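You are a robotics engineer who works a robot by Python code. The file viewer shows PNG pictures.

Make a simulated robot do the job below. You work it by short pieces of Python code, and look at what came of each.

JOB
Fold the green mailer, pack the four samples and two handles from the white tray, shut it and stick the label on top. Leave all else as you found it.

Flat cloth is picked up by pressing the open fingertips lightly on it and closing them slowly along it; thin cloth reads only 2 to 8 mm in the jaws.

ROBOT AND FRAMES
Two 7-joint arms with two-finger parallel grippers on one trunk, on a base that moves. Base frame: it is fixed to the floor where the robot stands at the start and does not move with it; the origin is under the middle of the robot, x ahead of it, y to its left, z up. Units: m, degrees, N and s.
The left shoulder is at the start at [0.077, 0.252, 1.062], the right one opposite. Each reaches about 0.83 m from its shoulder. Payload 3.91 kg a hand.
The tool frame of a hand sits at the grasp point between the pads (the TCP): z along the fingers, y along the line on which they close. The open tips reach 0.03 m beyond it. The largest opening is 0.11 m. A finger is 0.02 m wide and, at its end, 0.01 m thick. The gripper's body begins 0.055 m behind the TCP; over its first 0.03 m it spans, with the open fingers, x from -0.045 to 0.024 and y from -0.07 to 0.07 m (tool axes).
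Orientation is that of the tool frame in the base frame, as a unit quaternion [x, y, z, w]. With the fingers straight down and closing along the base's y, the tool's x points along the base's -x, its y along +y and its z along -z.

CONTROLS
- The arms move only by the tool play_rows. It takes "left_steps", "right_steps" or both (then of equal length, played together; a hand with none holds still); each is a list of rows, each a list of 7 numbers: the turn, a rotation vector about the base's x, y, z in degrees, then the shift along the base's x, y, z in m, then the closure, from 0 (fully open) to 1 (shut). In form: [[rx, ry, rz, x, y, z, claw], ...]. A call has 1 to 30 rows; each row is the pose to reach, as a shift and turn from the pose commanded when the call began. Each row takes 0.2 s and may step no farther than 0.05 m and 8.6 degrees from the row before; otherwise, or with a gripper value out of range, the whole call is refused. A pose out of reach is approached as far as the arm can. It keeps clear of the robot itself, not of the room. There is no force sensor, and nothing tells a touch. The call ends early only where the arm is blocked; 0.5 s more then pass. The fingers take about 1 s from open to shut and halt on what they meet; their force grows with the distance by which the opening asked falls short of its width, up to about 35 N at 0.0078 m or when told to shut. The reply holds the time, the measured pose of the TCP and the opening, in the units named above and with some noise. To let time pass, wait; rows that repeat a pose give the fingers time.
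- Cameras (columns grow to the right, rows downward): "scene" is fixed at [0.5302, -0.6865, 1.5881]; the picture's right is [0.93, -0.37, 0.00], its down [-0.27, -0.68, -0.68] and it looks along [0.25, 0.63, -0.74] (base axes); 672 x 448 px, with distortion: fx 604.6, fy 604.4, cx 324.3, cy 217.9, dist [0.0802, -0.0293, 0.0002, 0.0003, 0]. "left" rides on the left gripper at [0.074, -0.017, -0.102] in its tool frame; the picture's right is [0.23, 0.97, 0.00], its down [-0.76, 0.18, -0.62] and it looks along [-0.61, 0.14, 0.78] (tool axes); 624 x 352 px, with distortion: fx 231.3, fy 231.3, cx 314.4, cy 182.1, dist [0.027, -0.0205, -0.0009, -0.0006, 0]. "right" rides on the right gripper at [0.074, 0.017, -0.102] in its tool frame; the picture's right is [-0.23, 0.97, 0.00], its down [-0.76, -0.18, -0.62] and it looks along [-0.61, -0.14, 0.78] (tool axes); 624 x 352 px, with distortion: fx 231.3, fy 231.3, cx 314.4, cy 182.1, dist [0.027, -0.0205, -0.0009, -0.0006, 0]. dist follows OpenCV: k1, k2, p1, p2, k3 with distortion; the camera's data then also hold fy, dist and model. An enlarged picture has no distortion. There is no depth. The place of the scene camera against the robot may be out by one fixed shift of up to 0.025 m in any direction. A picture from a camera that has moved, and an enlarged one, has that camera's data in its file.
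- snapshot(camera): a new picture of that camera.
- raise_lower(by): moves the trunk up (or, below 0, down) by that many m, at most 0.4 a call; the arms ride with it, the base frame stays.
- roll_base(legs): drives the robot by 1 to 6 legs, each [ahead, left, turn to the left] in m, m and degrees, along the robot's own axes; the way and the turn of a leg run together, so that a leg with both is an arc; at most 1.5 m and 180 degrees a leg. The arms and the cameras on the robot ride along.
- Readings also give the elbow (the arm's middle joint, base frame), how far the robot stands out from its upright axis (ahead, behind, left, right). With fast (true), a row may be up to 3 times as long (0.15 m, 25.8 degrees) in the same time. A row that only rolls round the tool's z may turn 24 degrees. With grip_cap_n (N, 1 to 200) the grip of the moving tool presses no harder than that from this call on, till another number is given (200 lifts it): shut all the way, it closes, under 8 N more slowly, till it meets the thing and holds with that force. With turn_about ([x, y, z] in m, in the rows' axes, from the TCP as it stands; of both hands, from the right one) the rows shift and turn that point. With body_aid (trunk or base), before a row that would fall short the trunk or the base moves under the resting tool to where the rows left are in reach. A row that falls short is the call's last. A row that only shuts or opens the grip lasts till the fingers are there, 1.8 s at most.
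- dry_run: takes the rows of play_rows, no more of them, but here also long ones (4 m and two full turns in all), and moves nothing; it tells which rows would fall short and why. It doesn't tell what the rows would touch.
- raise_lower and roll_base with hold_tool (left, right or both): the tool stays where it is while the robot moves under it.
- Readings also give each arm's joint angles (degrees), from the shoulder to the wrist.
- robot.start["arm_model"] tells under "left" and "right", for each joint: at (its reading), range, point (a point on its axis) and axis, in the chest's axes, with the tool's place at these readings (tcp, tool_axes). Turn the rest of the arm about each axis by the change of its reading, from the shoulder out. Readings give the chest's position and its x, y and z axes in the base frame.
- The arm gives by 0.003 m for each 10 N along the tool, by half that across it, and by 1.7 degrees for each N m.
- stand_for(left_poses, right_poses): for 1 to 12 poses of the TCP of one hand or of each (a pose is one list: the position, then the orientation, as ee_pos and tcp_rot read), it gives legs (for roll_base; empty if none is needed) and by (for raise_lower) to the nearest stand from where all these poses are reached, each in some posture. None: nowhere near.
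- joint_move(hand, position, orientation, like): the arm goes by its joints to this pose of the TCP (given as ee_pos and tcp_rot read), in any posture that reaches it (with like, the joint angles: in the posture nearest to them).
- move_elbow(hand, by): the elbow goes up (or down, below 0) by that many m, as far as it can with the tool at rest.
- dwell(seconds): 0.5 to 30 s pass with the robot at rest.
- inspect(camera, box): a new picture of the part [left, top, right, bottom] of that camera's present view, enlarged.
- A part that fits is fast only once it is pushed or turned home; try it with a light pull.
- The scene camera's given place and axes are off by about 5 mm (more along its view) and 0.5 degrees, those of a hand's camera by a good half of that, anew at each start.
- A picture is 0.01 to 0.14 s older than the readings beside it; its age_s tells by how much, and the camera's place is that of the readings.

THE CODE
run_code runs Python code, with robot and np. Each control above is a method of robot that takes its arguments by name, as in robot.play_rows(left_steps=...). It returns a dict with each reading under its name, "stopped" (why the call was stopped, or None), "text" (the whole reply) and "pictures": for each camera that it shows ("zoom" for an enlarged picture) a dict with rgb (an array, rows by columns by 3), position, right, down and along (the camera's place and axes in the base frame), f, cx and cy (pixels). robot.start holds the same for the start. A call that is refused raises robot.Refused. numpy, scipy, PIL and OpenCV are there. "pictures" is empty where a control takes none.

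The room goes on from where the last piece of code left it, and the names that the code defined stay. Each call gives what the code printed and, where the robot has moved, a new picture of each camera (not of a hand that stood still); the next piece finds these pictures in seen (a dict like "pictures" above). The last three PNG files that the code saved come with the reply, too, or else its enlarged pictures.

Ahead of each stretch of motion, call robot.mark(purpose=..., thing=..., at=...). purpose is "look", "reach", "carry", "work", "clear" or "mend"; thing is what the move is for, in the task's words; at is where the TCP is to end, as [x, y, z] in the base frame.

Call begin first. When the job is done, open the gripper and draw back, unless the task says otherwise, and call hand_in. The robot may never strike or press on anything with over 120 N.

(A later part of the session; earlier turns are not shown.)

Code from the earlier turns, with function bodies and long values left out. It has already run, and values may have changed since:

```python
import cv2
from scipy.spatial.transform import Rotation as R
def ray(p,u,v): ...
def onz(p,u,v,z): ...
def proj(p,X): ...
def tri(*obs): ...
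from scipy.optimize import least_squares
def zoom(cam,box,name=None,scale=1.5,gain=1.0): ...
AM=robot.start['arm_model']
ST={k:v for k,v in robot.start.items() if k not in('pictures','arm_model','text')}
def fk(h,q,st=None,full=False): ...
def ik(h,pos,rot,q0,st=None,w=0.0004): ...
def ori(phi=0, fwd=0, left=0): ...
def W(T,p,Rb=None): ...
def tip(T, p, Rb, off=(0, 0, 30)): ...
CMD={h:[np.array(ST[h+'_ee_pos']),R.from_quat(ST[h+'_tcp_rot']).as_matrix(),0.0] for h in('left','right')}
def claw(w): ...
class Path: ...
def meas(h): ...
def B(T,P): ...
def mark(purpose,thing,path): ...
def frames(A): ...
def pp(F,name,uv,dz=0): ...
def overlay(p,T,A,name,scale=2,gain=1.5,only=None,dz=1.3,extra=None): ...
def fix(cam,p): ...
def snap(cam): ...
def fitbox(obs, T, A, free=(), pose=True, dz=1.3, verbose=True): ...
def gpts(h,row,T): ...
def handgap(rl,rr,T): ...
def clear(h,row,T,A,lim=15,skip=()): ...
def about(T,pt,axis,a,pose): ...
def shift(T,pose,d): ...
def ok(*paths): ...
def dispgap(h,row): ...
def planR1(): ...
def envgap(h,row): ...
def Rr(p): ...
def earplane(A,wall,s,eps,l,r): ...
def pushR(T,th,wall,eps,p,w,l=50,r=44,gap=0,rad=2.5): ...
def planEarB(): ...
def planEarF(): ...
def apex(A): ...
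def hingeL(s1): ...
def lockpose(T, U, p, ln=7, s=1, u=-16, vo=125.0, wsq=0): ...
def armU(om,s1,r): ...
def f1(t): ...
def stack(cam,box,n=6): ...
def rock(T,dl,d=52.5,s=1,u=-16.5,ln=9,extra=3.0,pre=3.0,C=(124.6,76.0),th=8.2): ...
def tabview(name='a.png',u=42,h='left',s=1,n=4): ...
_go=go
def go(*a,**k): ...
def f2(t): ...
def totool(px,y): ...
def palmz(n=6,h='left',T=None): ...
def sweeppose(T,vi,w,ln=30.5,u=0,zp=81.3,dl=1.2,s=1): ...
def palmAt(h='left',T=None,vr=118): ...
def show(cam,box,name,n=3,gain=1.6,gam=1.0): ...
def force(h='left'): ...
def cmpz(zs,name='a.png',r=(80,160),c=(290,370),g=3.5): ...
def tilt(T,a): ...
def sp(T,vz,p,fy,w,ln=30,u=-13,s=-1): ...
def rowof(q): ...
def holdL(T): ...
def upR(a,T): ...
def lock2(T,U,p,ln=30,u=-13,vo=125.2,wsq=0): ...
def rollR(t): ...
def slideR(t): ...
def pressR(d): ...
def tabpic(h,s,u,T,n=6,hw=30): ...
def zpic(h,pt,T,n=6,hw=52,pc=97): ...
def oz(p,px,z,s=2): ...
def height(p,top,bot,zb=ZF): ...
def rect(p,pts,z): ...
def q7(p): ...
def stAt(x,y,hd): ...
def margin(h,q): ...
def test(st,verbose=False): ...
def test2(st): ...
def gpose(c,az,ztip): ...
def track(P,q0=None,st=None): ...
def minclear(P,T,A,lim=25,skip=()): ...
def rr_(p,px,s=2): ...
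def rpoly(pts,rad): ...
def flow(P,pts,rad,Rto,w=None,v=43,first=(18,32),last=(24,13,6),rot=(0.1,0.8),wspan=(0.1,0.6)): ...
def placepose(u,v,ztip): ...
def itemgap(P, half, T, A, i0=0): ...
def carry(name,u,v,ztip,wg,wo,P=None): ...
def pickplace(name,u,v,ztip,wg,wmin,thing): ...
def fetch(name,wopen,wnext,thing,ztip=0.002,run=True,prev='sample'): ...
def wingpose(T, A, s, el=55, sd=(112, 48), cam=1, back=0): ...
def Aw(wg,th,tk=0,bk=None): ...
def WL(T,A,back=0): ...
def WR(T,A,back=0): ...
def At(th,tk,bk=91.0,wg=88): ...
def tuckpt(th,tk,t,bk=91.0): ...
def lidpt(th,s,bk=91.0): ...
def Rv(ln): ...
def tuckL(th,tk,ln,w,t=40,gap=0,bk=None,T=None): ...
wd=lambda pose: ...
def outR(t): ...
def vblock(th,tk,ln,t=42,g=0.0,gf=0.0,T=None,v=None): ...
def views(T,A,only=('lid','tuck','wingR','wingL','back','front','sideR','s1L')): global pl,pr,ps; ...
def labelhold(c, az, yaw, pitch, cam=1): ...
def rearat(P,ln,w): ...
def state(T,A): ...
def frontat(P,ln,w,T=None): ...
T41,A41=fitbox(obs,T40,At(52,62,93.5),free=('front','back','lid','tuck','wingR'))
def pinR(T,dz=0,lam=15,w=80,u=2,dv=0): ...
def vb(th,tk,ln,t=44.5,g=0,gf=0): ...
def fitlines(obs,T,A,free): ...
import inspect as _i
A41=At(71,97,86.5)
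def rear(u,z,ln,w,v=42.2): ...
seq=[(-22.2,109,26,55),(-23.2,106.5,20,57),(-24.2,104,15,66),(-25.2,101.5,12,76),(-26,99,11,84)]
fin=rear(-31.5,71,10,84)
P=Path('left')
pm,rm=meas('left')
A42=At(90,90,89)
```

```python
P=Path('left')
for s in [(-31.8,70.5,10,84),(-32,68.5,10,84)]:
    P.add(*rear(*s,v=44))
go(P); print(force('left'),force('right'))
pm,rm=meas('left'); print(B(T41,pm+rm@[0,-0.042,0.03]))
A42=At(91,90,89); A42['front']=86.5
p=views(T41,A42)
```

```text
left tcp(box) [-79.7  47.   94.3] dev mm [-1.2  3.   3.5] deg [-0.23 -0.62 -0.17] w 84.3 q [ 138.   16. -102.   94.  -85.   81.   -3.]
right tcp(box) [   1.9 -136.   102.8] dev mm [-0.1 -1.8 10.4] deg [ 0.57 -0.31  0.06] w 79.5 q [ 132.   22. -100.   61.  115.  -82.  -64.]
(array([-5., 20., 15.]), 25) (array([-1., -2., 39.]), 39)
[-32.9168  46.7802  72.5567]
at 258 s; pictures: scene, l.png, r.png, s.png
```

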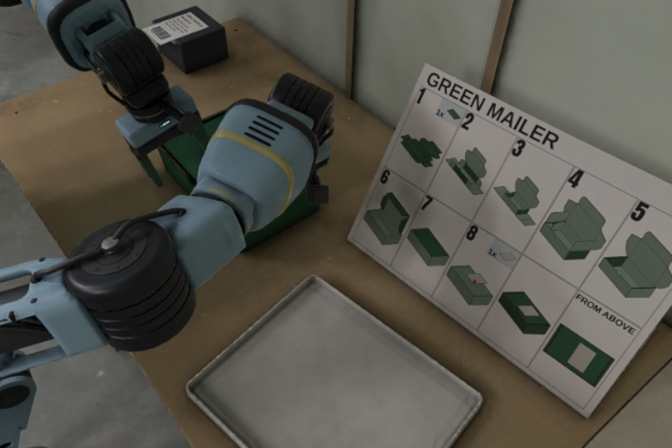

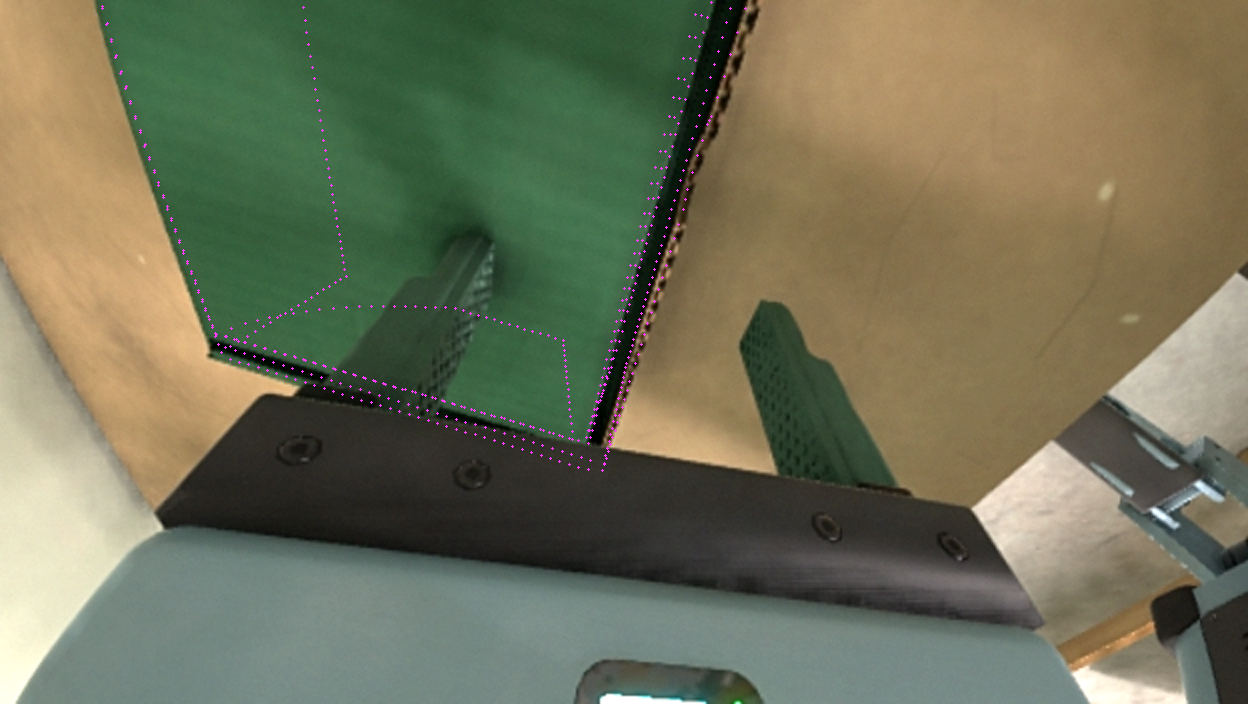

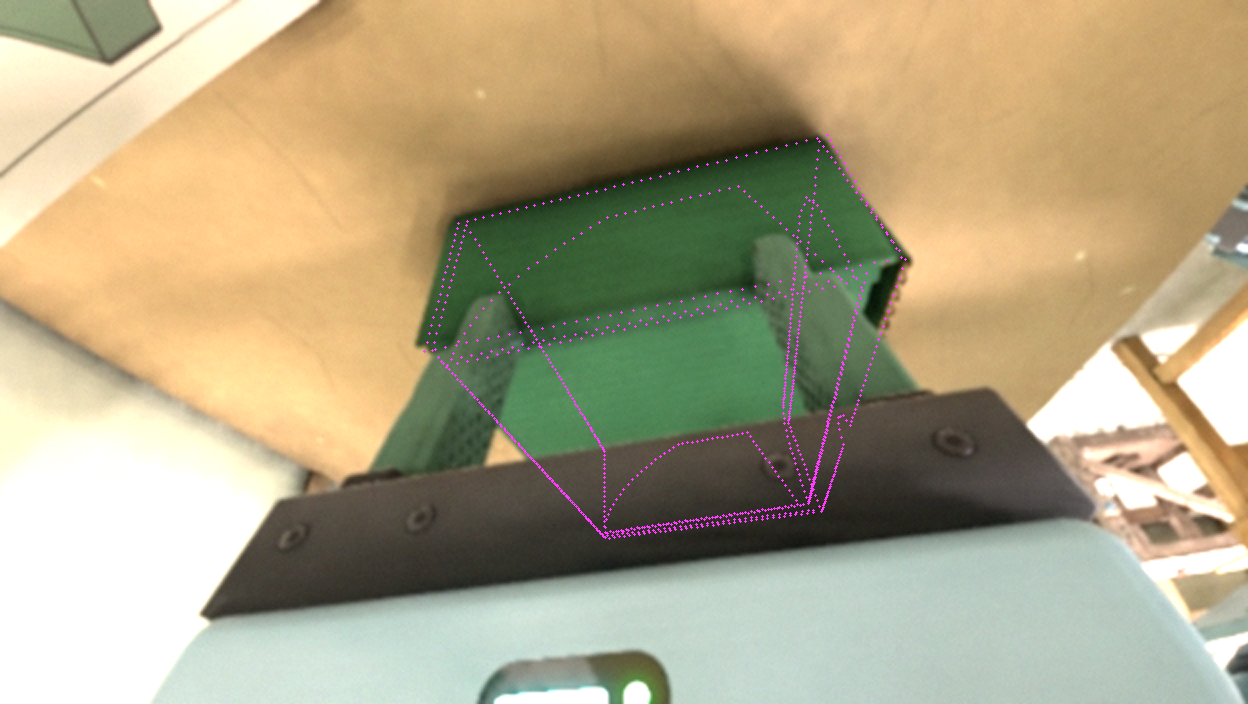

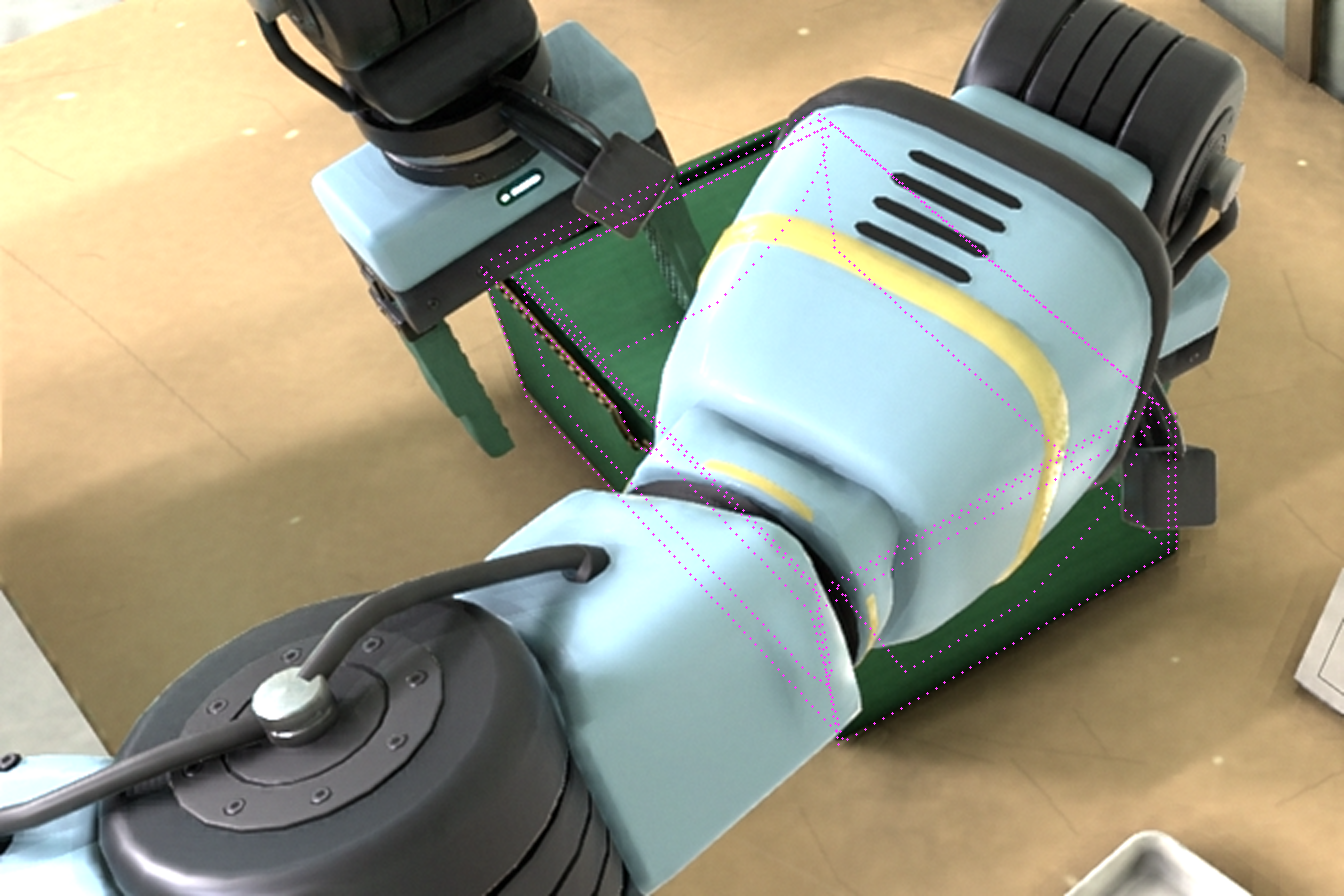

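```python
P=Path('left')
for s in [(-32,73,10,84),(-32,80,10,84),(-32,90,10,84)]:
    P.add(*rear(*s,v=45))
mark('clear','lid of the green mailer',P)
go(P); print(force('left'),force('right'))
pm,rm=meas('left'); print(B(T41,pm+rm@[0,-0.042,0.03]))
A42=At(91,90,89); A42['front']=86.5
p=views(T41,A42)
```

```text
left tcp(box) [-78.3  46.4 112.6] dev mm [0.3 1.4 0.3] deg [-0.18 -0.3  -0.17] w 84.5 q [ 140.   16. -102.   93.  -83.   82.   -4.]
right tcp(box) [   1.9 -135.9  102.8] dev mm [-0.1 -1.7 10.4] deg [ 0.57 -0.31  0.06] w 79.5 q [ 132.   22. -100.   61.  115.  -82.  -64.]
(array([3., 9., 5.]), 11) (array([-1., -1., 39.]), 39)
[-31.563   46.1513  90.5961]
at 259 s; pictures: scene, left, l.png, r.png, s.png
```

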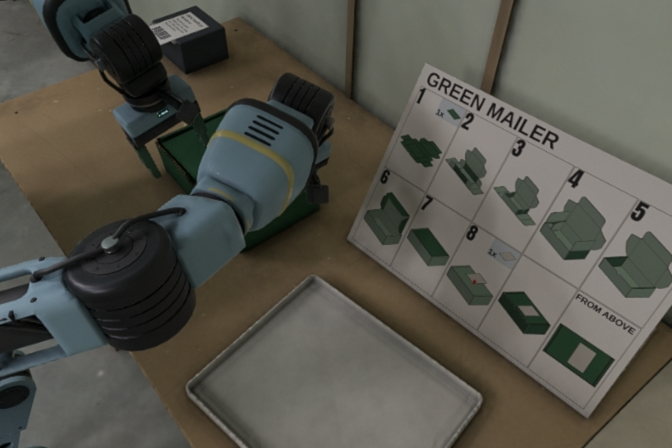

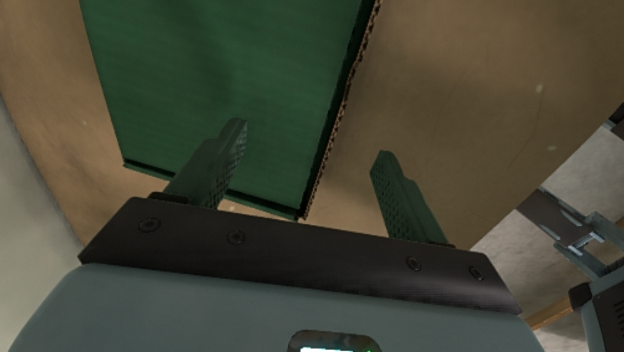

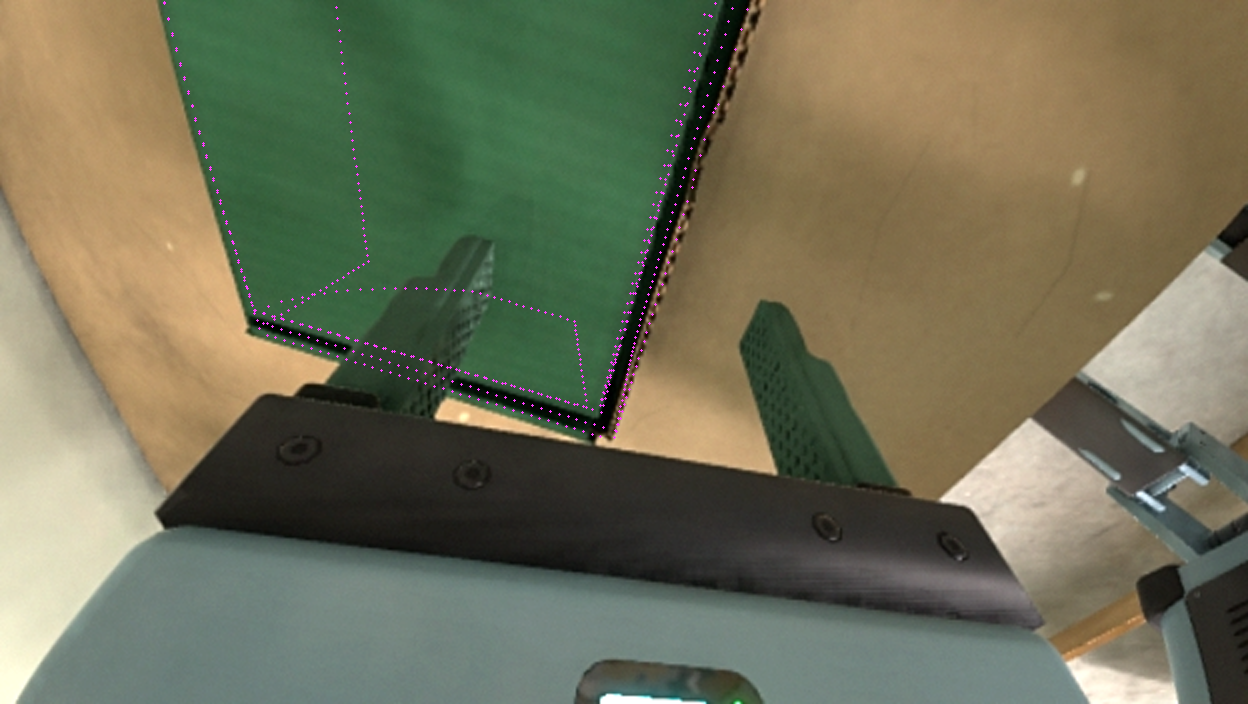

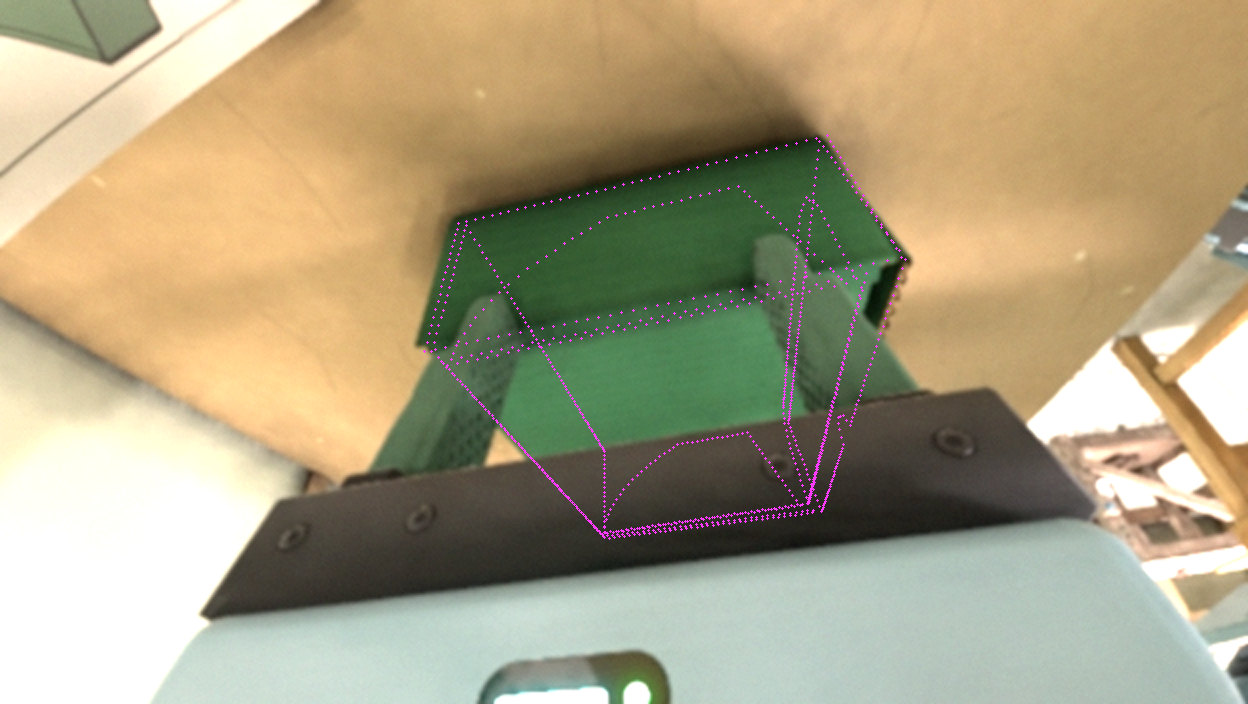

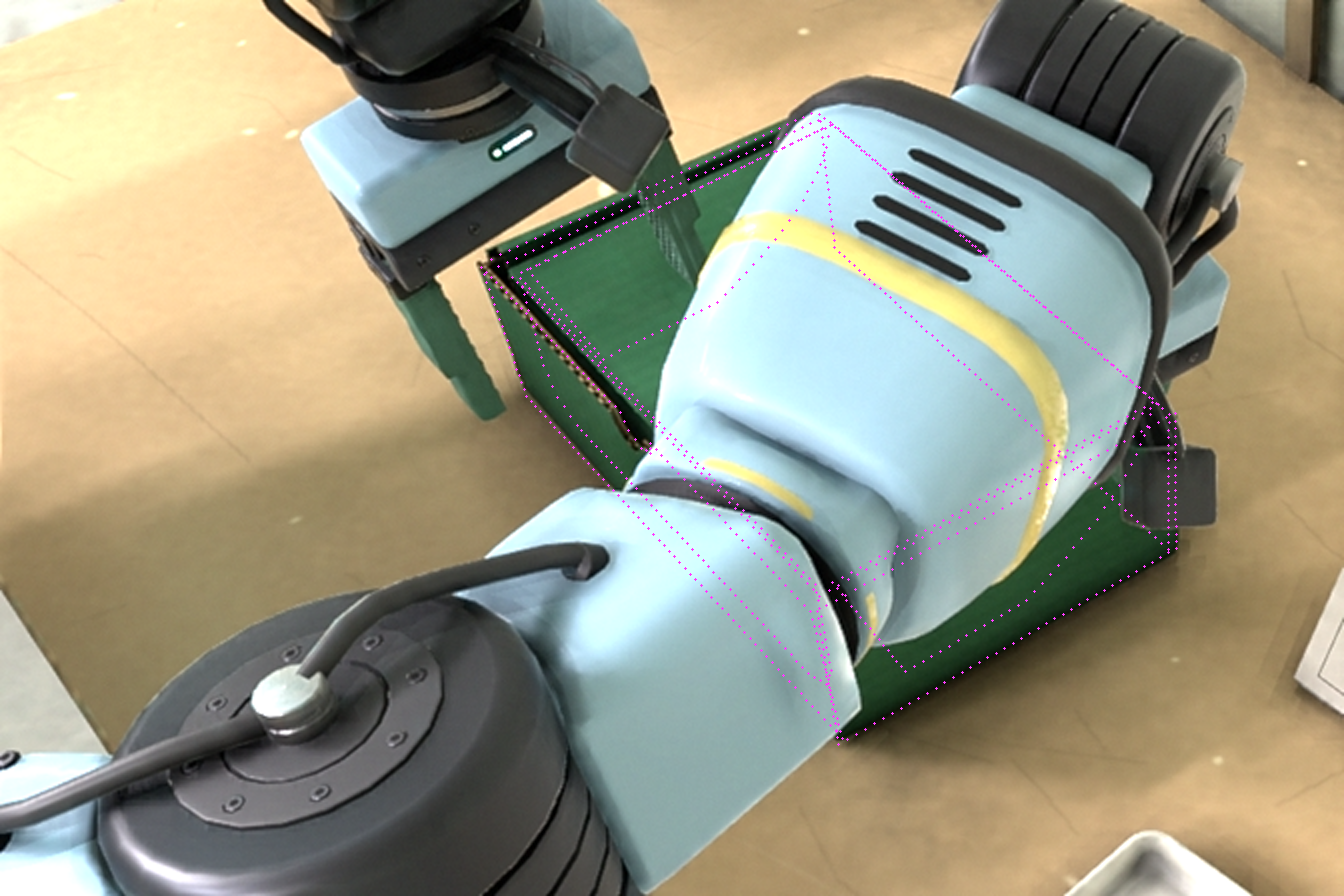

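```python
pd_=show('scene',[135,0,245,80],'a.png',n=6,gain=1.5)
pc_=show('scene',[435,225,635,400],'b.png',n=6,gain=1.7)
```

```text
at 259 s; pictures: a.png, b.png
```

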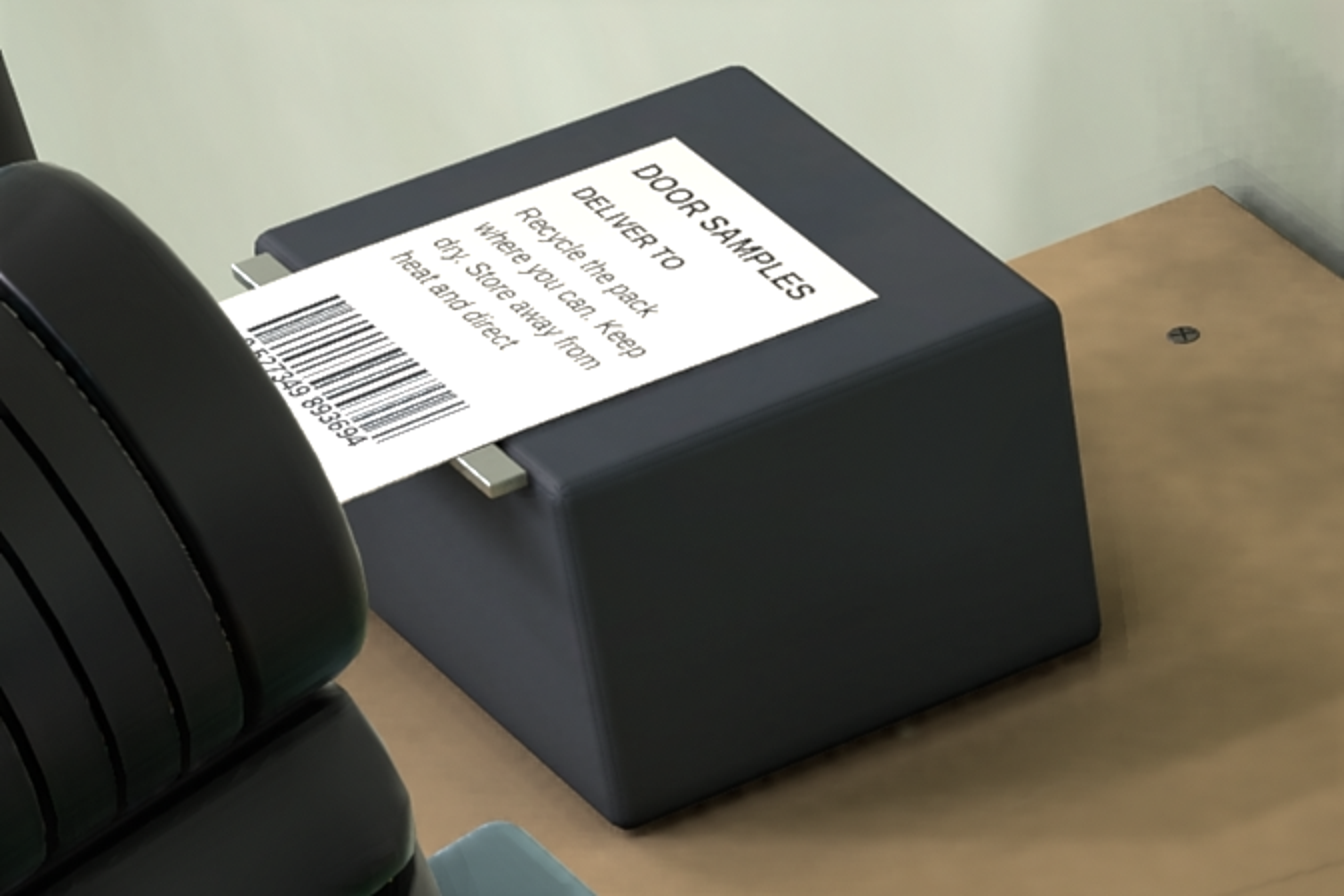

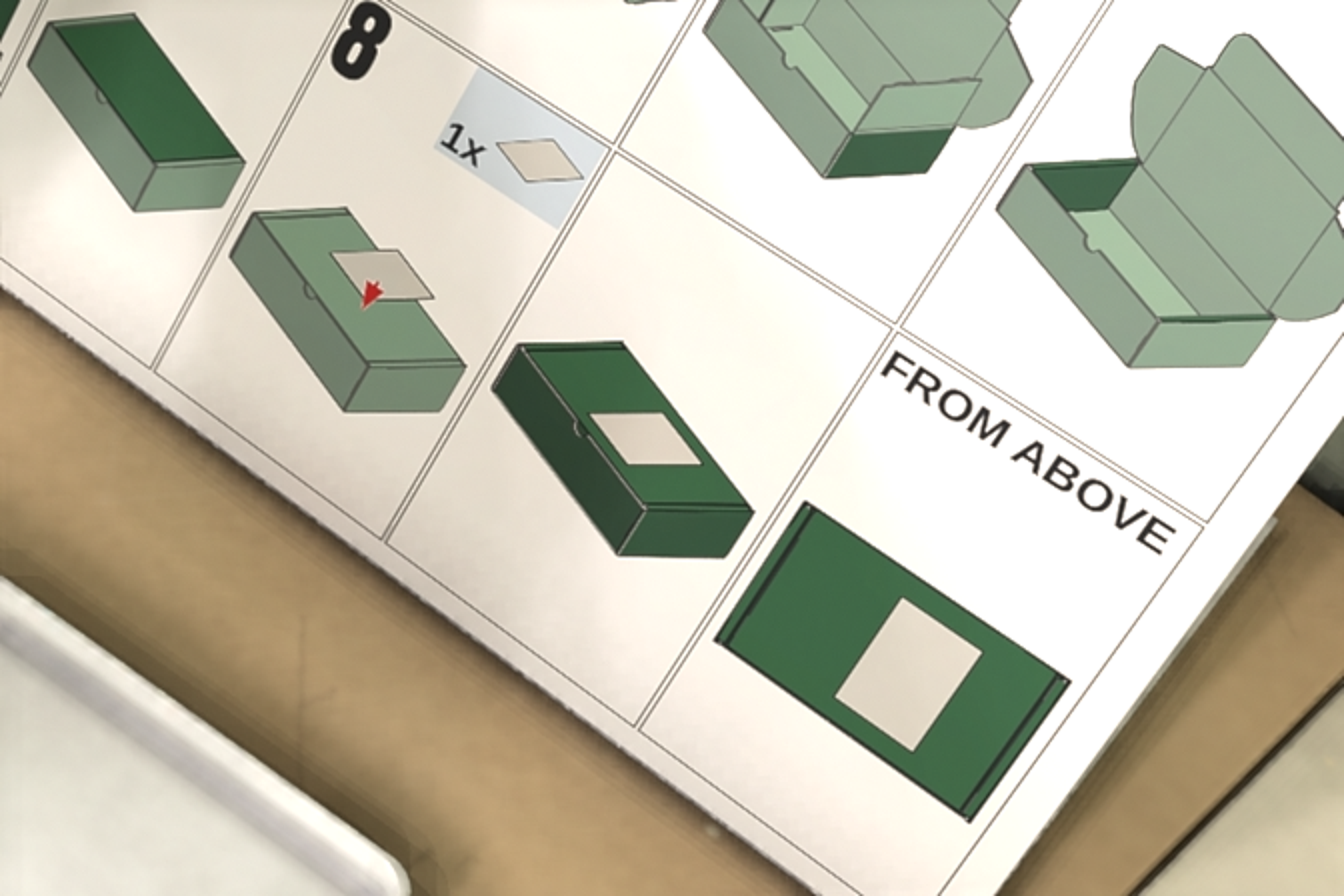

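```python
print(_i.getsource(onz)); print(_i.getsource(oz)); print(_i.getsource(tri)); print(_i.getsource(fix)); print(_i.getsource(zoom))
src=np.float32([[806,502],[1070,680],[970,822],[716,640]]); dst=np.float32([[79,125],[79,-125],[-79,-125],[-79,125]])
Hm=cv2.getPerspectiveTransform(src,dst); lab=cv2.perspectiveTransform(np.float32([[[903,598],[982,653],[913,751],[835,697]]]),Hm)[0]; print(lab.round(1),lab.mean(0))
ps=fix('scene',snap('scene'))
for px in [(0,103),(0,150),(75,283),(165,447),(120,62),(238,17)]: print(px,np.round(onz(ps,px,0.8405),3))
```

```text
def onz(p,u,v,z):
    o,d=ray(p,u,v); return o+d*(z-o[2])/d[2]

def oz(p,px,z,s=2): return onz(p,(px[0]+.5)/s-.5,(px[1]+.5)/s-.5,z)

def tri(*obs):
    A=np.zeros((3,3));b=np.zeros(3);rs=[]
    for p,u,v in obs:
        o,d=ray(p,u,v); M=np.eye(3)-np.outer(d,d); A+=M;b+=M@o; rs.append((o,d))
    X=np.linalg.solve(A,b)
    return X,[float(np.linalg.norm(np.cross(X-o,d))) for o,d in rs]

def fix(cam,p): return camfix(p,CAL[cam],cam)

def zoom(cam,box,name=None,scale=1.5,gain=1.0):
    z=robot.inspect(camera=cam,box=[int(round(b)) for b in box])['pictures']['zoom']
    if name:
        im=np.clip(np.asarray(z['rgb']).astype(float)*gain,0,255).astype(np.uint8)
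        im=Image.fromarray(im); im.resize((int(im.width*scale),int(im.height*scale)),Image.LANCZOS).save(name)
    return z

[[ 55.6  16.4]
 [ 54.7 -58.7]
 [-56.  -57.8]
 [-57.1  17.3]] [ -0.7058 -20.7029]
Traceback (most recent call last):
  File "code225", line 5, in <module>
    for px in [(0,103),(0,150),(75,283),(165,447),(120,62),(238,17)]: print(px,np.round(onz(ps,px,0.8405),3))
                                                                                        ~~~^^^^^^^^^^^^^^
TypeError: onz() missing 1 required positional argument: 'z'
at 259 s; pictures: none, as the robot has not moved
```

```python
for px in [(0,103),(0,150),(75,283),(165,447),(120,62),(238,17)]: print(px,np.round(onz(ps,*px,0.8405),3))
# label corners in the enlarged picture
for z in (0.912,0.915,0.918):
    print(z,[np.round(oz(pd_,px,z),4) for px in [(674,138),(879,296),(341,503),(219,303)]])
print('disp base',[np.round(oz(pd_,px,0.8405),4) for px in [(627,829),(1100,640)]])
print('disp top',[np.round(oz(pd_,px,0.914),4) for px in [(566,487),(1058,305),(738,66),(254,242)]])
print('bar',[np.round(oz(pd_,px,0.914),4) for px in [(493,486),(528,473),(231,265),(266,253)]])
qL=np.array(ST['left_joint angles'])
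cP=np.array([0.6205,0.5055,0.915]); cB=W(T41,[-55.5,-20,73+14])
for cam in (1,-1):
  for yaw in (0,-15,-25,-35,-45):
    o=[]
    for c,az,pt in((cP,16.3,0),(cP,16.3,5),(cB,16.6,8)):
        pos,rot=labelhold(c,az,yaw,pt,cam); best=None
        for q0 in ([140,15,-100,93,-83,82,-4],[100,20,-60,110,0,-60,0],[100,20,-60,110,-90,30,0],[100,20,-60,110,90,-30,0],[60,20,-20,110,-90,0,60],[60,20,-20,110,0,0,0]):
            q,e,a=ik('left',pos,rot,q0)
            if e<1e-3 and a<0.5: o.append((pt,tuple(int(x) for x in q.round())))
    print(cam,yaw); 
    for x in sorted(set(o)): print('    ',x)
print(AM['left']['range'])
```

```text
ray([0.6254, 0.5526, 0.912 ])]
0.915 [array([0.7193, 0.5751, 0.915 ]), array([0.7409, 0.5023, 0.915 ]), array([0.6315, 0.469 , 0.915 ]), array([0.6249, 0.5471, 0.915 ])]
0.918 [array([0.7184, 0.5695, 0.918 ]), array([0.7399, 0.4971, 0.918 ]), array([0.631 , 0.4639, 0.918 ]), array([0.6244, 0.5416, 0.918 ])]
disp base [array([0.6699, 0.4611, 0.8405]), array([0.7716, 0.4897, 0.8405])]
disp top [array([0.6708, 0.4605, 0.914 ]), array([0.7717, 0.4881, 0.914 ]), array([0.7381, 0.5999, 0.914 ]), array([0.6357, 0.5688, 0.914 ])]
bar [array([0.6586, 0.4659, 0.914 ]), array([0.6655, 0.4678, 0.914 ]), array([0.6299, 0.5619, 0.914 ]), array([0.637 , 0.5638, 0.914 ])]
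1 0
     (0, (39, 50, -10, 113, -19, -37, -24))
     (0, (48, -3, 29, 113, -154, 42, 60))
     (0, (71, 72, -59, 113, -30, -50, 15))
     (0, (71, 73, -60, 113, -30, -50, 15))
     (0, (76, 73, -65, 113, -30, -51, 17))
     (0, (94, 74, -87, 113, -31, -53, 23))
     (5, (42, 56, -15, 115, -11, -42, -23))
     (5, (48, 0, 27, 115, -160, 49, 67))
     (5, (73, 73, -59, 115, -20, -49, 8))
     (5, (77, 74, -64, 115, -20, -49, 10))
     (5, (78, 74, -65, 115, -21, -49, 10))
     (5, (98, 75, -88, 115, -22, -51, 17))
     (8, (66, -7, -58, 102, -49, -88, -34))
     (8, (66, -6, -58, 102, -48, -88, -33))
     (8, (70, -4, -62, 102, -44, -92, -30))
     (8, (72, -3, -64, 102, -42, -94, -28))
1 -15
     (0, (34, 51, -1, 108, 15, -16, -53))
     (0, (36, 60, -10, 108, -14, -16, -17))
     (0, (40, 22, 19, 108, -129, 36, 65))
     (0, (72, 78, -62, 108, -47, -29, 36))
     (0, (74, 79, -64, 108, -48, -30, 36))
     (0, (94, 80, -88, 108, -50, -33, 42))
     (5, (36, 57, -5, 109, 15, -21, -45))
     (5, (40, 67, -17, 109, -7, -20, -14))
     (5, (41, 24, 19, 109, -134, 42, 72))
     (5, (74, 79, -62, 109, -34, -26, 26))
     (5, (78, 80, -66, 109, -35, -27, 27))
     (5, (98, 81, -89, 109, -38, -29, 34))
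     (8, (66, 3, -57, 112, -35, -77, -35))
     (8, (66, 4, -58, 112, -35, -77, -35))
     (8, (69, 5, -60, 112, -33, -79, -32))
     (8, (75, 8, -66, 112, -30, -83, -25))
     (8, (80, 10, -71, 112, -27, -86, -20))
1 -25
     (0, (35, 52, 1, 102, -99, 13, 63))
     (0, (37, 64, -12, 102, -14, -1, -12))
     (0, (37, 64, -12, 102, -13, -1, -13))
     (0, (37, 64, -11, 102, 31, -1, -57))
     (0, (38, 66, -13, 102, -57, -2, 32))
     (0, (95, 81, -88, 102, -79, -24, 71))
     (5, (36, 49, 5, 103, -108, 23, 72))
     (5, (39, 68, -15, 103, 31, -4, -51))
     (5, (41, 71, -19, 103, -8, -4, -10))
     (5, (42, 71, -20, 103, -12, -4, -5))
     (5, (69, 80, -56, 103, -69, -13, 60))
     (5, (96, 82, -87, 103, -71, -17, 66))
     (8, (66, 10, -56, 116, -25, -68, -36))
     (8, (71, 13, -61, 116, -24, -70, -30))
     (8, (80, 17, -70, 116, -21, -74, -20))
     (8, (82, 17, -72, 116, -21, -75, -18))
     (8, (86, 19, -76, 116, -19, -76, -14))
1 -35
     (0, (38, 50, 4, 94, -66, 27, 29))
     (0, (38, 52, 3, 94, -63, 26, 27))
     (0, (39, 45, 9, 94, -75, 33, 33))
     (0, (42, 67, -16, 94, -13, 15, -10))
     (0, (44, 69, -20, 94, -1, 15, -21))
     (0, (75, 79, -63, 94, 51, 21, -62))
     (5, (39, 50, 5, 96, -76, 31, 42))
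     (5, (39, 61, -5, 96, -58, 20, 32))
     (5, (41, 66, -12, 96, -42, 16, 21))
     (5, (47, 72, -24, 96, -11, 13, -5))
     (5, (51, 75, -31, 96, 5, 13, -19))
     (5, (80, 80, -67, 96, 44, 16, -52))
     (8, (68, 17, -55, 118, -14, -57, -36))
     (8, (80, 23, -69, 118, -15, -61, -20))
     (8, (84, 24, -73, 118, -15, -62, -16))
     (8, (85, 25, -74, 118, -15, -62, -14))
     (8, (93, 26, -82, 118, -15, -64, -6))
1 -45
     (0, (45, 50, 2, 85, -54, 42, 17))
     (0, (46, 43, 10, 85, -66, 49, 23))
     (0, (50, 67, -22, 85, -16, 31, -7))
     (0, (66, 74, -47, 85, 11, 31, -26))
     (0, (85, 77, -73, 85, 26, 33, -37))
     (5, (45, 55, -3, 86, -52, 39, 23))
     (5, (46, 47, 7, 86, -67, 47, 30))
     (5, (54, 70, -28, 86, -16, 30, -1))
     (5, (72, 76, -55, 86, 8, 29, -19))
     (5, (87, 78, -74, 86, 19, 30, -27))
     (5, (89, 78, -76, 86, 20, 30, -27))
     (8, (43, -14, -19, 117, -164, 52, 74))
     (8, (71, 24, -56, 117, -4, -45, -36))
     (8, (79, 28, -65, 117, -8, -46, -25))
     (8, (87, 30, -74, 117, -11, -47, -14))
     (8, (89, 31, -77, 117, -12, -48, -11))
     (8, (99, 32, -88, 117, -14, -50, 1))
-1 0
     (0, (39, 21, 11, 113, 8, -34, 102))
     (0, (43, 7, 21, 113, 19, -38, 77))
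     (0, (43, 8, 20, 113, 19, -38, 78))
     (0, (45, 2, 24, 113, -157, 40, -112))
     (0, (45, 2, 25, 113, -157, 40, -112))
     (0, (78, 74, -68, 113, 150, 51, 18))
     (5, (41, 20, 12, 115, 11, -42, 99))
     (5, (45, 8, 20, 115, 17, -45, 80))
     (5, (45, 9, 20, 115, 17, -45, 80))
     (5, (46, 5, 23, 115, -162, 46, -105))
     (5, (46, 5, 23, 115, -162, 47, -105))
     (5, (90, 75, -79, 115, 159, 51, 15))
     (8, (59, -11, -52, 102, -54, -81, 141))
     (8, (60, -11, -52, 102, -54, -82, 141))
     (8, (62, -9, -55, 102, 128, 84, -37))
     (8, (62, -9, -54, 102, -52, -84, 143))
     (8, (138, -9, -126, 102, -148, 101, 44))
     (8, (139, -10, -126, 102, -147, 101, 44))
-1 -15
     (0, (34, 45, 3, 108, 29, -19, 108))
     (0, (37, 31, 13, 108, -133, 28, -103))
     (0, (37, 33, 12, 108, -134, 27, -100))
     (0, (40, 21, 20, 108, 51, -37, 63))
     (0, (43, 15, 25, 108, 52, -43, 57))
     (0, (80, 79, -71, 108, 132, 31, 38))
     (5, (36, 45, 5, 109, 34, -26, 104))
     (5, (38, 33, 13, 109, -137, 35, -96))
     (5, (38, 35, 11, 109, -137, 33, -93))
     (5, (43, 20, 21, 109, 47, -45, 68))
     (5, (45, 14, 25, 109, 47, -50, 62))
     (5, (93, 80, -84, 109, 142, 28, 32))
     (8, (53, -6, -46, 112, -41, -67, 131))
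     (8, (54, -6, -46, 112, -41, -67, 132))
     (8, (56, -4, -48, 112, -40, -69, 134))
     (8, (59, -2, -51, 112, 142, 72, -43))
     (8, (140, -2, -129, 112, -162, 91, 46))
     (8, (141, -2, -130, 112, -161, 91, 47))
-1 -25
     (0, (36, 62, -9, 102, -116, 2, -92))
     (0, (37, 64, -11, 102, 36, -1, 118))
     (0, (39, 68, -17, 102, 104, 4, 53))
     (0, (40, 28, 19, 102, 73, -39, 50))
     (0, (46, 17, 28, 102, 68, -51, 44))
     (0, (98, 81, -91, 102, -79, -24, -109))
     (5, (37, 63, -8, 103, -118, 9, -86))
     (5, (38, 67, -13, 103, 42, -5, 117))
     (5, (42, 29, 20, 103, 68, -44, 58))
     (5, (47, 18, 28, 103, 63, -55, 51))
     (5, (75, 81, -62, 103, 111, 14, 61))
     (5, (103, 82, -94, 103, -71, -18, -113))
     (8, (50, -4, -40, 116, -27, -58, 122))
     (8, (52, -3, -42, 116, -27, -59, 124))
     (8, (52, -2, -42, 116, -27, -59, 125))
     (8, (61, 6, -51, 116, 154, 65, -42))
     (8, (155, -12, -146, 116, -164, 79, 69))
-1 -35
     (0, (41, 39, 13, 94, 99, -38, 35))
     (0, (46, 27, 24, 94, 86, -52, 36))
     (0, (50, 20, 30, 94, 80, -61, 35))
     (0, (57, 76, -41, 94, 35, 17, 130))
     (0, (90, 80, -81, 94, -122, -23, -67))
     (0, (102, 80, -94, 94, -118, -25, -70))
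     (5, (40, 45, 10, 96, 97, -36, 44))
     (5, (41, 42, 12, 96, -86, 40, -135))
     (5, (45, 30, 22, 96, 83, -53, 44))
     (5, (50, 22, 29, 96, 76, -62, 42))
     (5, (70, 79, -55, 96, 36, 15, 134))
     (5, (106, 81, -97, 96, -123, -20, -61))
     (8, (49, -2, -35, 118, -10, -51, 110))
     (8, (51, 0, -36, 118, -10, -52, 114))
     (8, (52, 2, -37, 118, -11, -52, 116))
-1 -45
     (0, (47, 37, 16, 85, 106, -54, 26))
     (0, (51, 29, 25, 85, 94, -65, 28))
     (0, (53, 25, 29, 85, 90, -69, 28))
     (0, (80, 77, -67, 85, 23, 32, 145))
     (0, (109, 77, -102, 85, -141, -36, -46))
     (0, (114, 77, -108, 85, -139, -37, -47))
     (5, (47, 41, 13, 86, 105, -53, 32))
     (5, (49, 36, 18, 86, -82, 59, -146))
     (5, (51, 31, 23, 86, 93, -64, 34))
     (5, (53, 27, 27, 86, 88, -69, 34))
     (5, (92, 78, -80, 86, 22, 31, 151))
     (5, (119, 77, -112, 86, -143, -34, -39))
     (8, (43, -14, -19, 117, -164, 52, -106))
     (8, (50, 2, -30, 117, 10, -47, 99))
     (8, (51, 3, -32, 117, 9, -47, 102))
     (8, (54, 7, -35, 117, 7, -46, 108))
     (8, (110, 31, -100, 117, 163, 53, 13))
[[-66.0, 170.0], [-23.0, 147.0], [-147.0, 147.0], [2.0, 144.0], [-164.0, 164.0], [-115.0, 115.0], [-172.0, 172.0]]
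at 259 s; pictures: none, as the robot has not moved
```

```python
for px in [(0,103),(0,150),(75,283),(165,447),(120,62),(238,17)]: print(px,np.round(onz(ps,*px,0.8405),3))
qL=np.array(ST['left_joint angles']); print(qL)
for yaw in (-12,-18):
    pos,rot=labelhold(cP,16.3,yaw,3,1); q,e,a=ik('left',pos,rot,[74,79,-62,109,-34,-26,26]); p_,r_,PP_,AA_=fk('left',q,full=True)
    print(yaw,q.round(0),'elbow',PP_[3].round(3),'wrist',PP_[5].round(3),envgap('left',(pos,rot,claw(30))),dispgap('left',(pos,rot,claw(30))))
    pos,rot=labelhold(cB,16.6,yaw,8,1); q,e,a=ik('left',pos,rot,[75,8,-66,112,-30,-83,-25]); p_,r_,PP_,AA_=fk('left',q,full=True)
    print(yaw,q.round(0),'elbow',PP_[3].round(3),'wrist',PP_[5].round(3),envgap('left',(pos,rot,claw(0))),clear('left',(pos,rot,claw(0)),T41,A42,30))
print({k:v for k,v in ST.items() if 'elbow' in k or 'stands' in k or 'chest' in k})
```

```text
(0, 103) [0.304 0.496 0.84 ]
(0, 150) [0.297 0.346 0.84 ]
(75, 283) [ 0.384 -0.019  0.84 ]
(165, 447) [ 0.456 -0.32   0.84 ]
(120, 62) [0.548 0.559 0.84 ]
(238, 17) [0.842 0.649 0.84 ]
[ 139.8   15.5 -101.7   92.9  -83.    81.9   -3.9]
-12 [ 72.  78. -61. 110. -35. -31.  24.] elbow [0.142 0.595 1.011] wrist [0.421 0.495 0.925] {'tray': 643, 'card': 609, 'table': np.float64(21.1)} 10.48802098866183
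-12 [ 70.   4. -61. 110. -35. -82. -31.] elbow [0.321 0.287 0.818] wrist [0.426 0.031 0.955] {'tray': 218, 'card': 214, 'table': np.float64(39.6)} {'fing/front': 0.9, 'fing/lid': 1.0, 'fing/tuck': 2.6}
-18 [ 70.  79. -58. 107. -46. -23.  36.] elbow [0.135 0.596 1.014] wrist [0.42  0.518 0.925] {'tray': 654, 'card': 618, 'table': np.float64(20.7)} 10.33627839791552
-18 [ 71.   8. -62. 113. -30. -78. -29.] elbow [0.323 0.315 0.824] wrist [0.425 0.054 0.954] {'tray': 219, 'card': 215, 'table': np.float64(39.0)} {'fing/front': 1.1, 'fing/lid': 0.9, 'fing/tuck': 2.6, 'body/front': 27.4}
{'left_elbow': [0.4111, 0.3655, 1.1695], 'right_elbow': [0.487, -0.2932, 1.1239], 'stands out': [0.706, 0.31, 0.378, 0.423], 'chest position': [0.1158, 0.0162, 1.0829], 'chest axes': [[0.8469, 0.0942, -0.5233], [-0.1106, 0.9939, 0.0], [0.52, 0.0579, 0.8522]]}
at 259 s; pictures: none, as the robot has not moved
```

```python
def ikz(h,pos,rot,q0,ez,st=None):
    lo,hi=np.array(AM[h]['range']).T; q0=np.clip(np.array(q0,float),lo+.1,hi-.1)
    def f(q):
        p,r,P_,A_=fk(h,q,st,True); return np.r_[(p-pos)*100,R.from_matrix(r@rot.T).as_rotvec()*30,(P_[3][2]-ez)*10,(q-q0)*1e-4]
    s=least_squares(f,q0,bounds=(lo,hi)); p,r,P_,A_=fk(h,s.x,st,True)
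    return s.x,np.linalg.norm(p-pos)*1000+np.degrees(R.from_matrix(r@rot.T).magnitude()),P_[3]
for yaw in (-15,-25,-35):
    for nm,c,az,pt,q0 in(('pick',cP,16.3,3,[74,79,-62,109,-34,-26,26]),('place',cB,16.6,8,[75,8,-66,112,-30,-83,-25])):
        pos,rot=labelhold(c,az,yaw,pt,1); q=q0
        for ez in (0.9,0.96,1.02,1.08,1.14):
            q,e,E=ikz('left',pos,rot,q,ez); print(yaw,nm,ez,q.round(0),round(e,1),E.round(2))
```

```text
-15 pick 0.9 [ 36.  59.  -8. 109.   4. -18. -34.] 0.0 [0.12 0.55 0.9 ]
-15 pick 0.96 [ 44.  71. -25. 109. -25. -21.   6.] 0.0 [0.12 0.58 0.96]
-15 pick 1.02 [ 78.  79. -67. 109. -41. -28.  32.] 0.0 [0.14 0.6  1.02]
-15 pick 1.08 [ 138.   77. -137.  109.  -47.  -37.   49.] 0.0 [0.17 0.6  1.08]
-15 pick 1.14 [ 147.   74. -147.  109.  -48.  -40.   53.] 0.2 [0.18 0.59 1.1 ]
-15 place 0.9 [ 89.  13. -80. 112. -21. -90. -11.] 0.0 [0.38 0.34 0.9 ]
-15 place 0.96 [102.  13. -92. 112. -13. -94.   2.] 0.0 [0.41 0.35 0.96]
-15 place 1.02 [ 114.   12. -104.  112.   -4.  -95.   14.] 0.0 [0.43 0.34 1.02]
-15 place 1.08 [ 125.    8. -115.  112.    5.  -95.   27.] 0.0 [0.43 0.32 1.08]
-15 place 1.14 [ 136.    2. -125.  112.   14.  -93.   40.] 0.0 [0.43 0.29 1.14]
-25 pick 0.9 [  35.   59.   -4.  103.   71.  -10. -100.] 0.0 [0.11 0.55 0.9 ]
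-25 pick 0.96 [ 41.  71. -20. 103. -48.  -4.  29.] 0.0 [0.12 0.58 0.96]
-25 pick 1.02 [ 73.  80. -61. 103. -74. -16.  65.] 0.0 [0.13 0.6  1.02]
-25 pick 1.08 [ 140.   78. -138.  103.  -74.  -29.   74.] 0.0 [0.16 0.6  1.08]
-25 pick 1.14 [ 147.   76. -147.  103.  -73.  -31.   76.] 0.2 [0.17 0.6  1.09]
-25 place 0.9 [ 88.  19. -78. 116. -18. -77. -11.] 0.0 [0.37 0.38 0.9 ]
-25 place 0.96 [101.  20. -92. 116. -13. -81.   2.] 0.0 [0.4  0.39 0.96]
-25 place 1.02 [ 114.   19. -104.  116.   -8.  -83.   14.] 0.0 [0.41 0.38 1.02]
-25 place 1.08 [ 125.   15. -116.  116.   -2.  -84.   27.] 0.0 [0.43 0.36 1.08]
-25 place 1.14 [ 136.    8. -127.  116.    4.  -84.   41.] 0.0 [0.43 0.33 1.14]
-35 pick 0.9 [  51.   74.  -32.   95. -164.  -14.  149.] 0.8 [0.13 0.59 0.98]
-35 pick 0.96 [  52.   75.  -32.   95. -164.  -14.  149.] 0.2 [0.13 0.59 0.98]
-35 pick 1.02 [  76.   80.  -63.   95. -134.  -18.  124.] 0.0 [0.14 0.6  1.02]
-35 pick 1.08 [ 139.   77. -138.   95. -107.  -30.  107.] 0.0 [0.17 0.6  1.08]
-35 pick 1.14 [ 146.   75. -147.   95. -103.  -32.  106.] 0.2 [0.17 0.59 1.09]
-35 place 0.9 [ 87.  25. -76. 118. -15. -63. -13.] 0.0 [0.35 0.41 0.9 ]
-35 place 0.96 [100.  26. -90. 118. -14. -66.   2.] 0.0 [0.38 0.42 0.96]
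-35 place 1.02 [ 113.   25. -104.  118.  -12.  -69.   15.] 0.0 [0.4  0.42 1.02]
-35 place 1.08 [ 125.   21. -117.  118.  -10.  -72.   28.] 0.0 [0.41 0.4  1.08]
-35 place 1.14 [ 137.   14. -129.  118.   -7.  -74.   42.] 0.0 [0.42 0.36 1.14]
at 259 s; pictures: none, as the robot has not moved
```

```python
pr=fix('right',snap('right')); pl=fix('left',snap('left'))
z1=show('right',[470,120,624,352],'a.png',n=2,gain=1.6)
z2=show('left',[440,120,624,352],'b.png',n=2,gain=1.6)
for nm,p_ in(('r',z1),('l',z2)):
    print(nm,p_['rgb'].shape,p_['position'].round(3))
    for z in (0,0.4,0.8,1.05): print('   ',z,(proj(p_,np.array([[0.15,0.6,z]]))[0]*2).round(0))
for px in [(560,172),(610,230),(540,240),(620,330)]:
    print(px,onz(pr,*px,0).round(2),ray(pr,*px)[1].round(2))
```

```text
r (350, 624, 3) [ 0.726 -0.15   1.024]
    0 [170. -12.]
    0.4 [240. 146.]
    0.8 [352. 400.]
    1.05 [465. 657.]
l (350, 624, 3) [0.602 0.028 1.056]
    0 [127. 168.]
    0.4 [128. 326.]
    0.8 [132. 647.]
    1.05 [ 136. 1098.]
(560, 172) [-1.31  1.09  0.  ] [-0.79  0.48 -0.39]
(610, 230) [-3.24  2.24  0.  ] [-0.84  0.5  -0.22]
(540, 240) [-2.41  2.45  0.  ] [-0.75  0.62 -0.24]
(620, 330) [ 64.97 -48.01   0.  ] [-0.8   0.6   0.01]
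at 259 s; pictures: a.png, b.png
```

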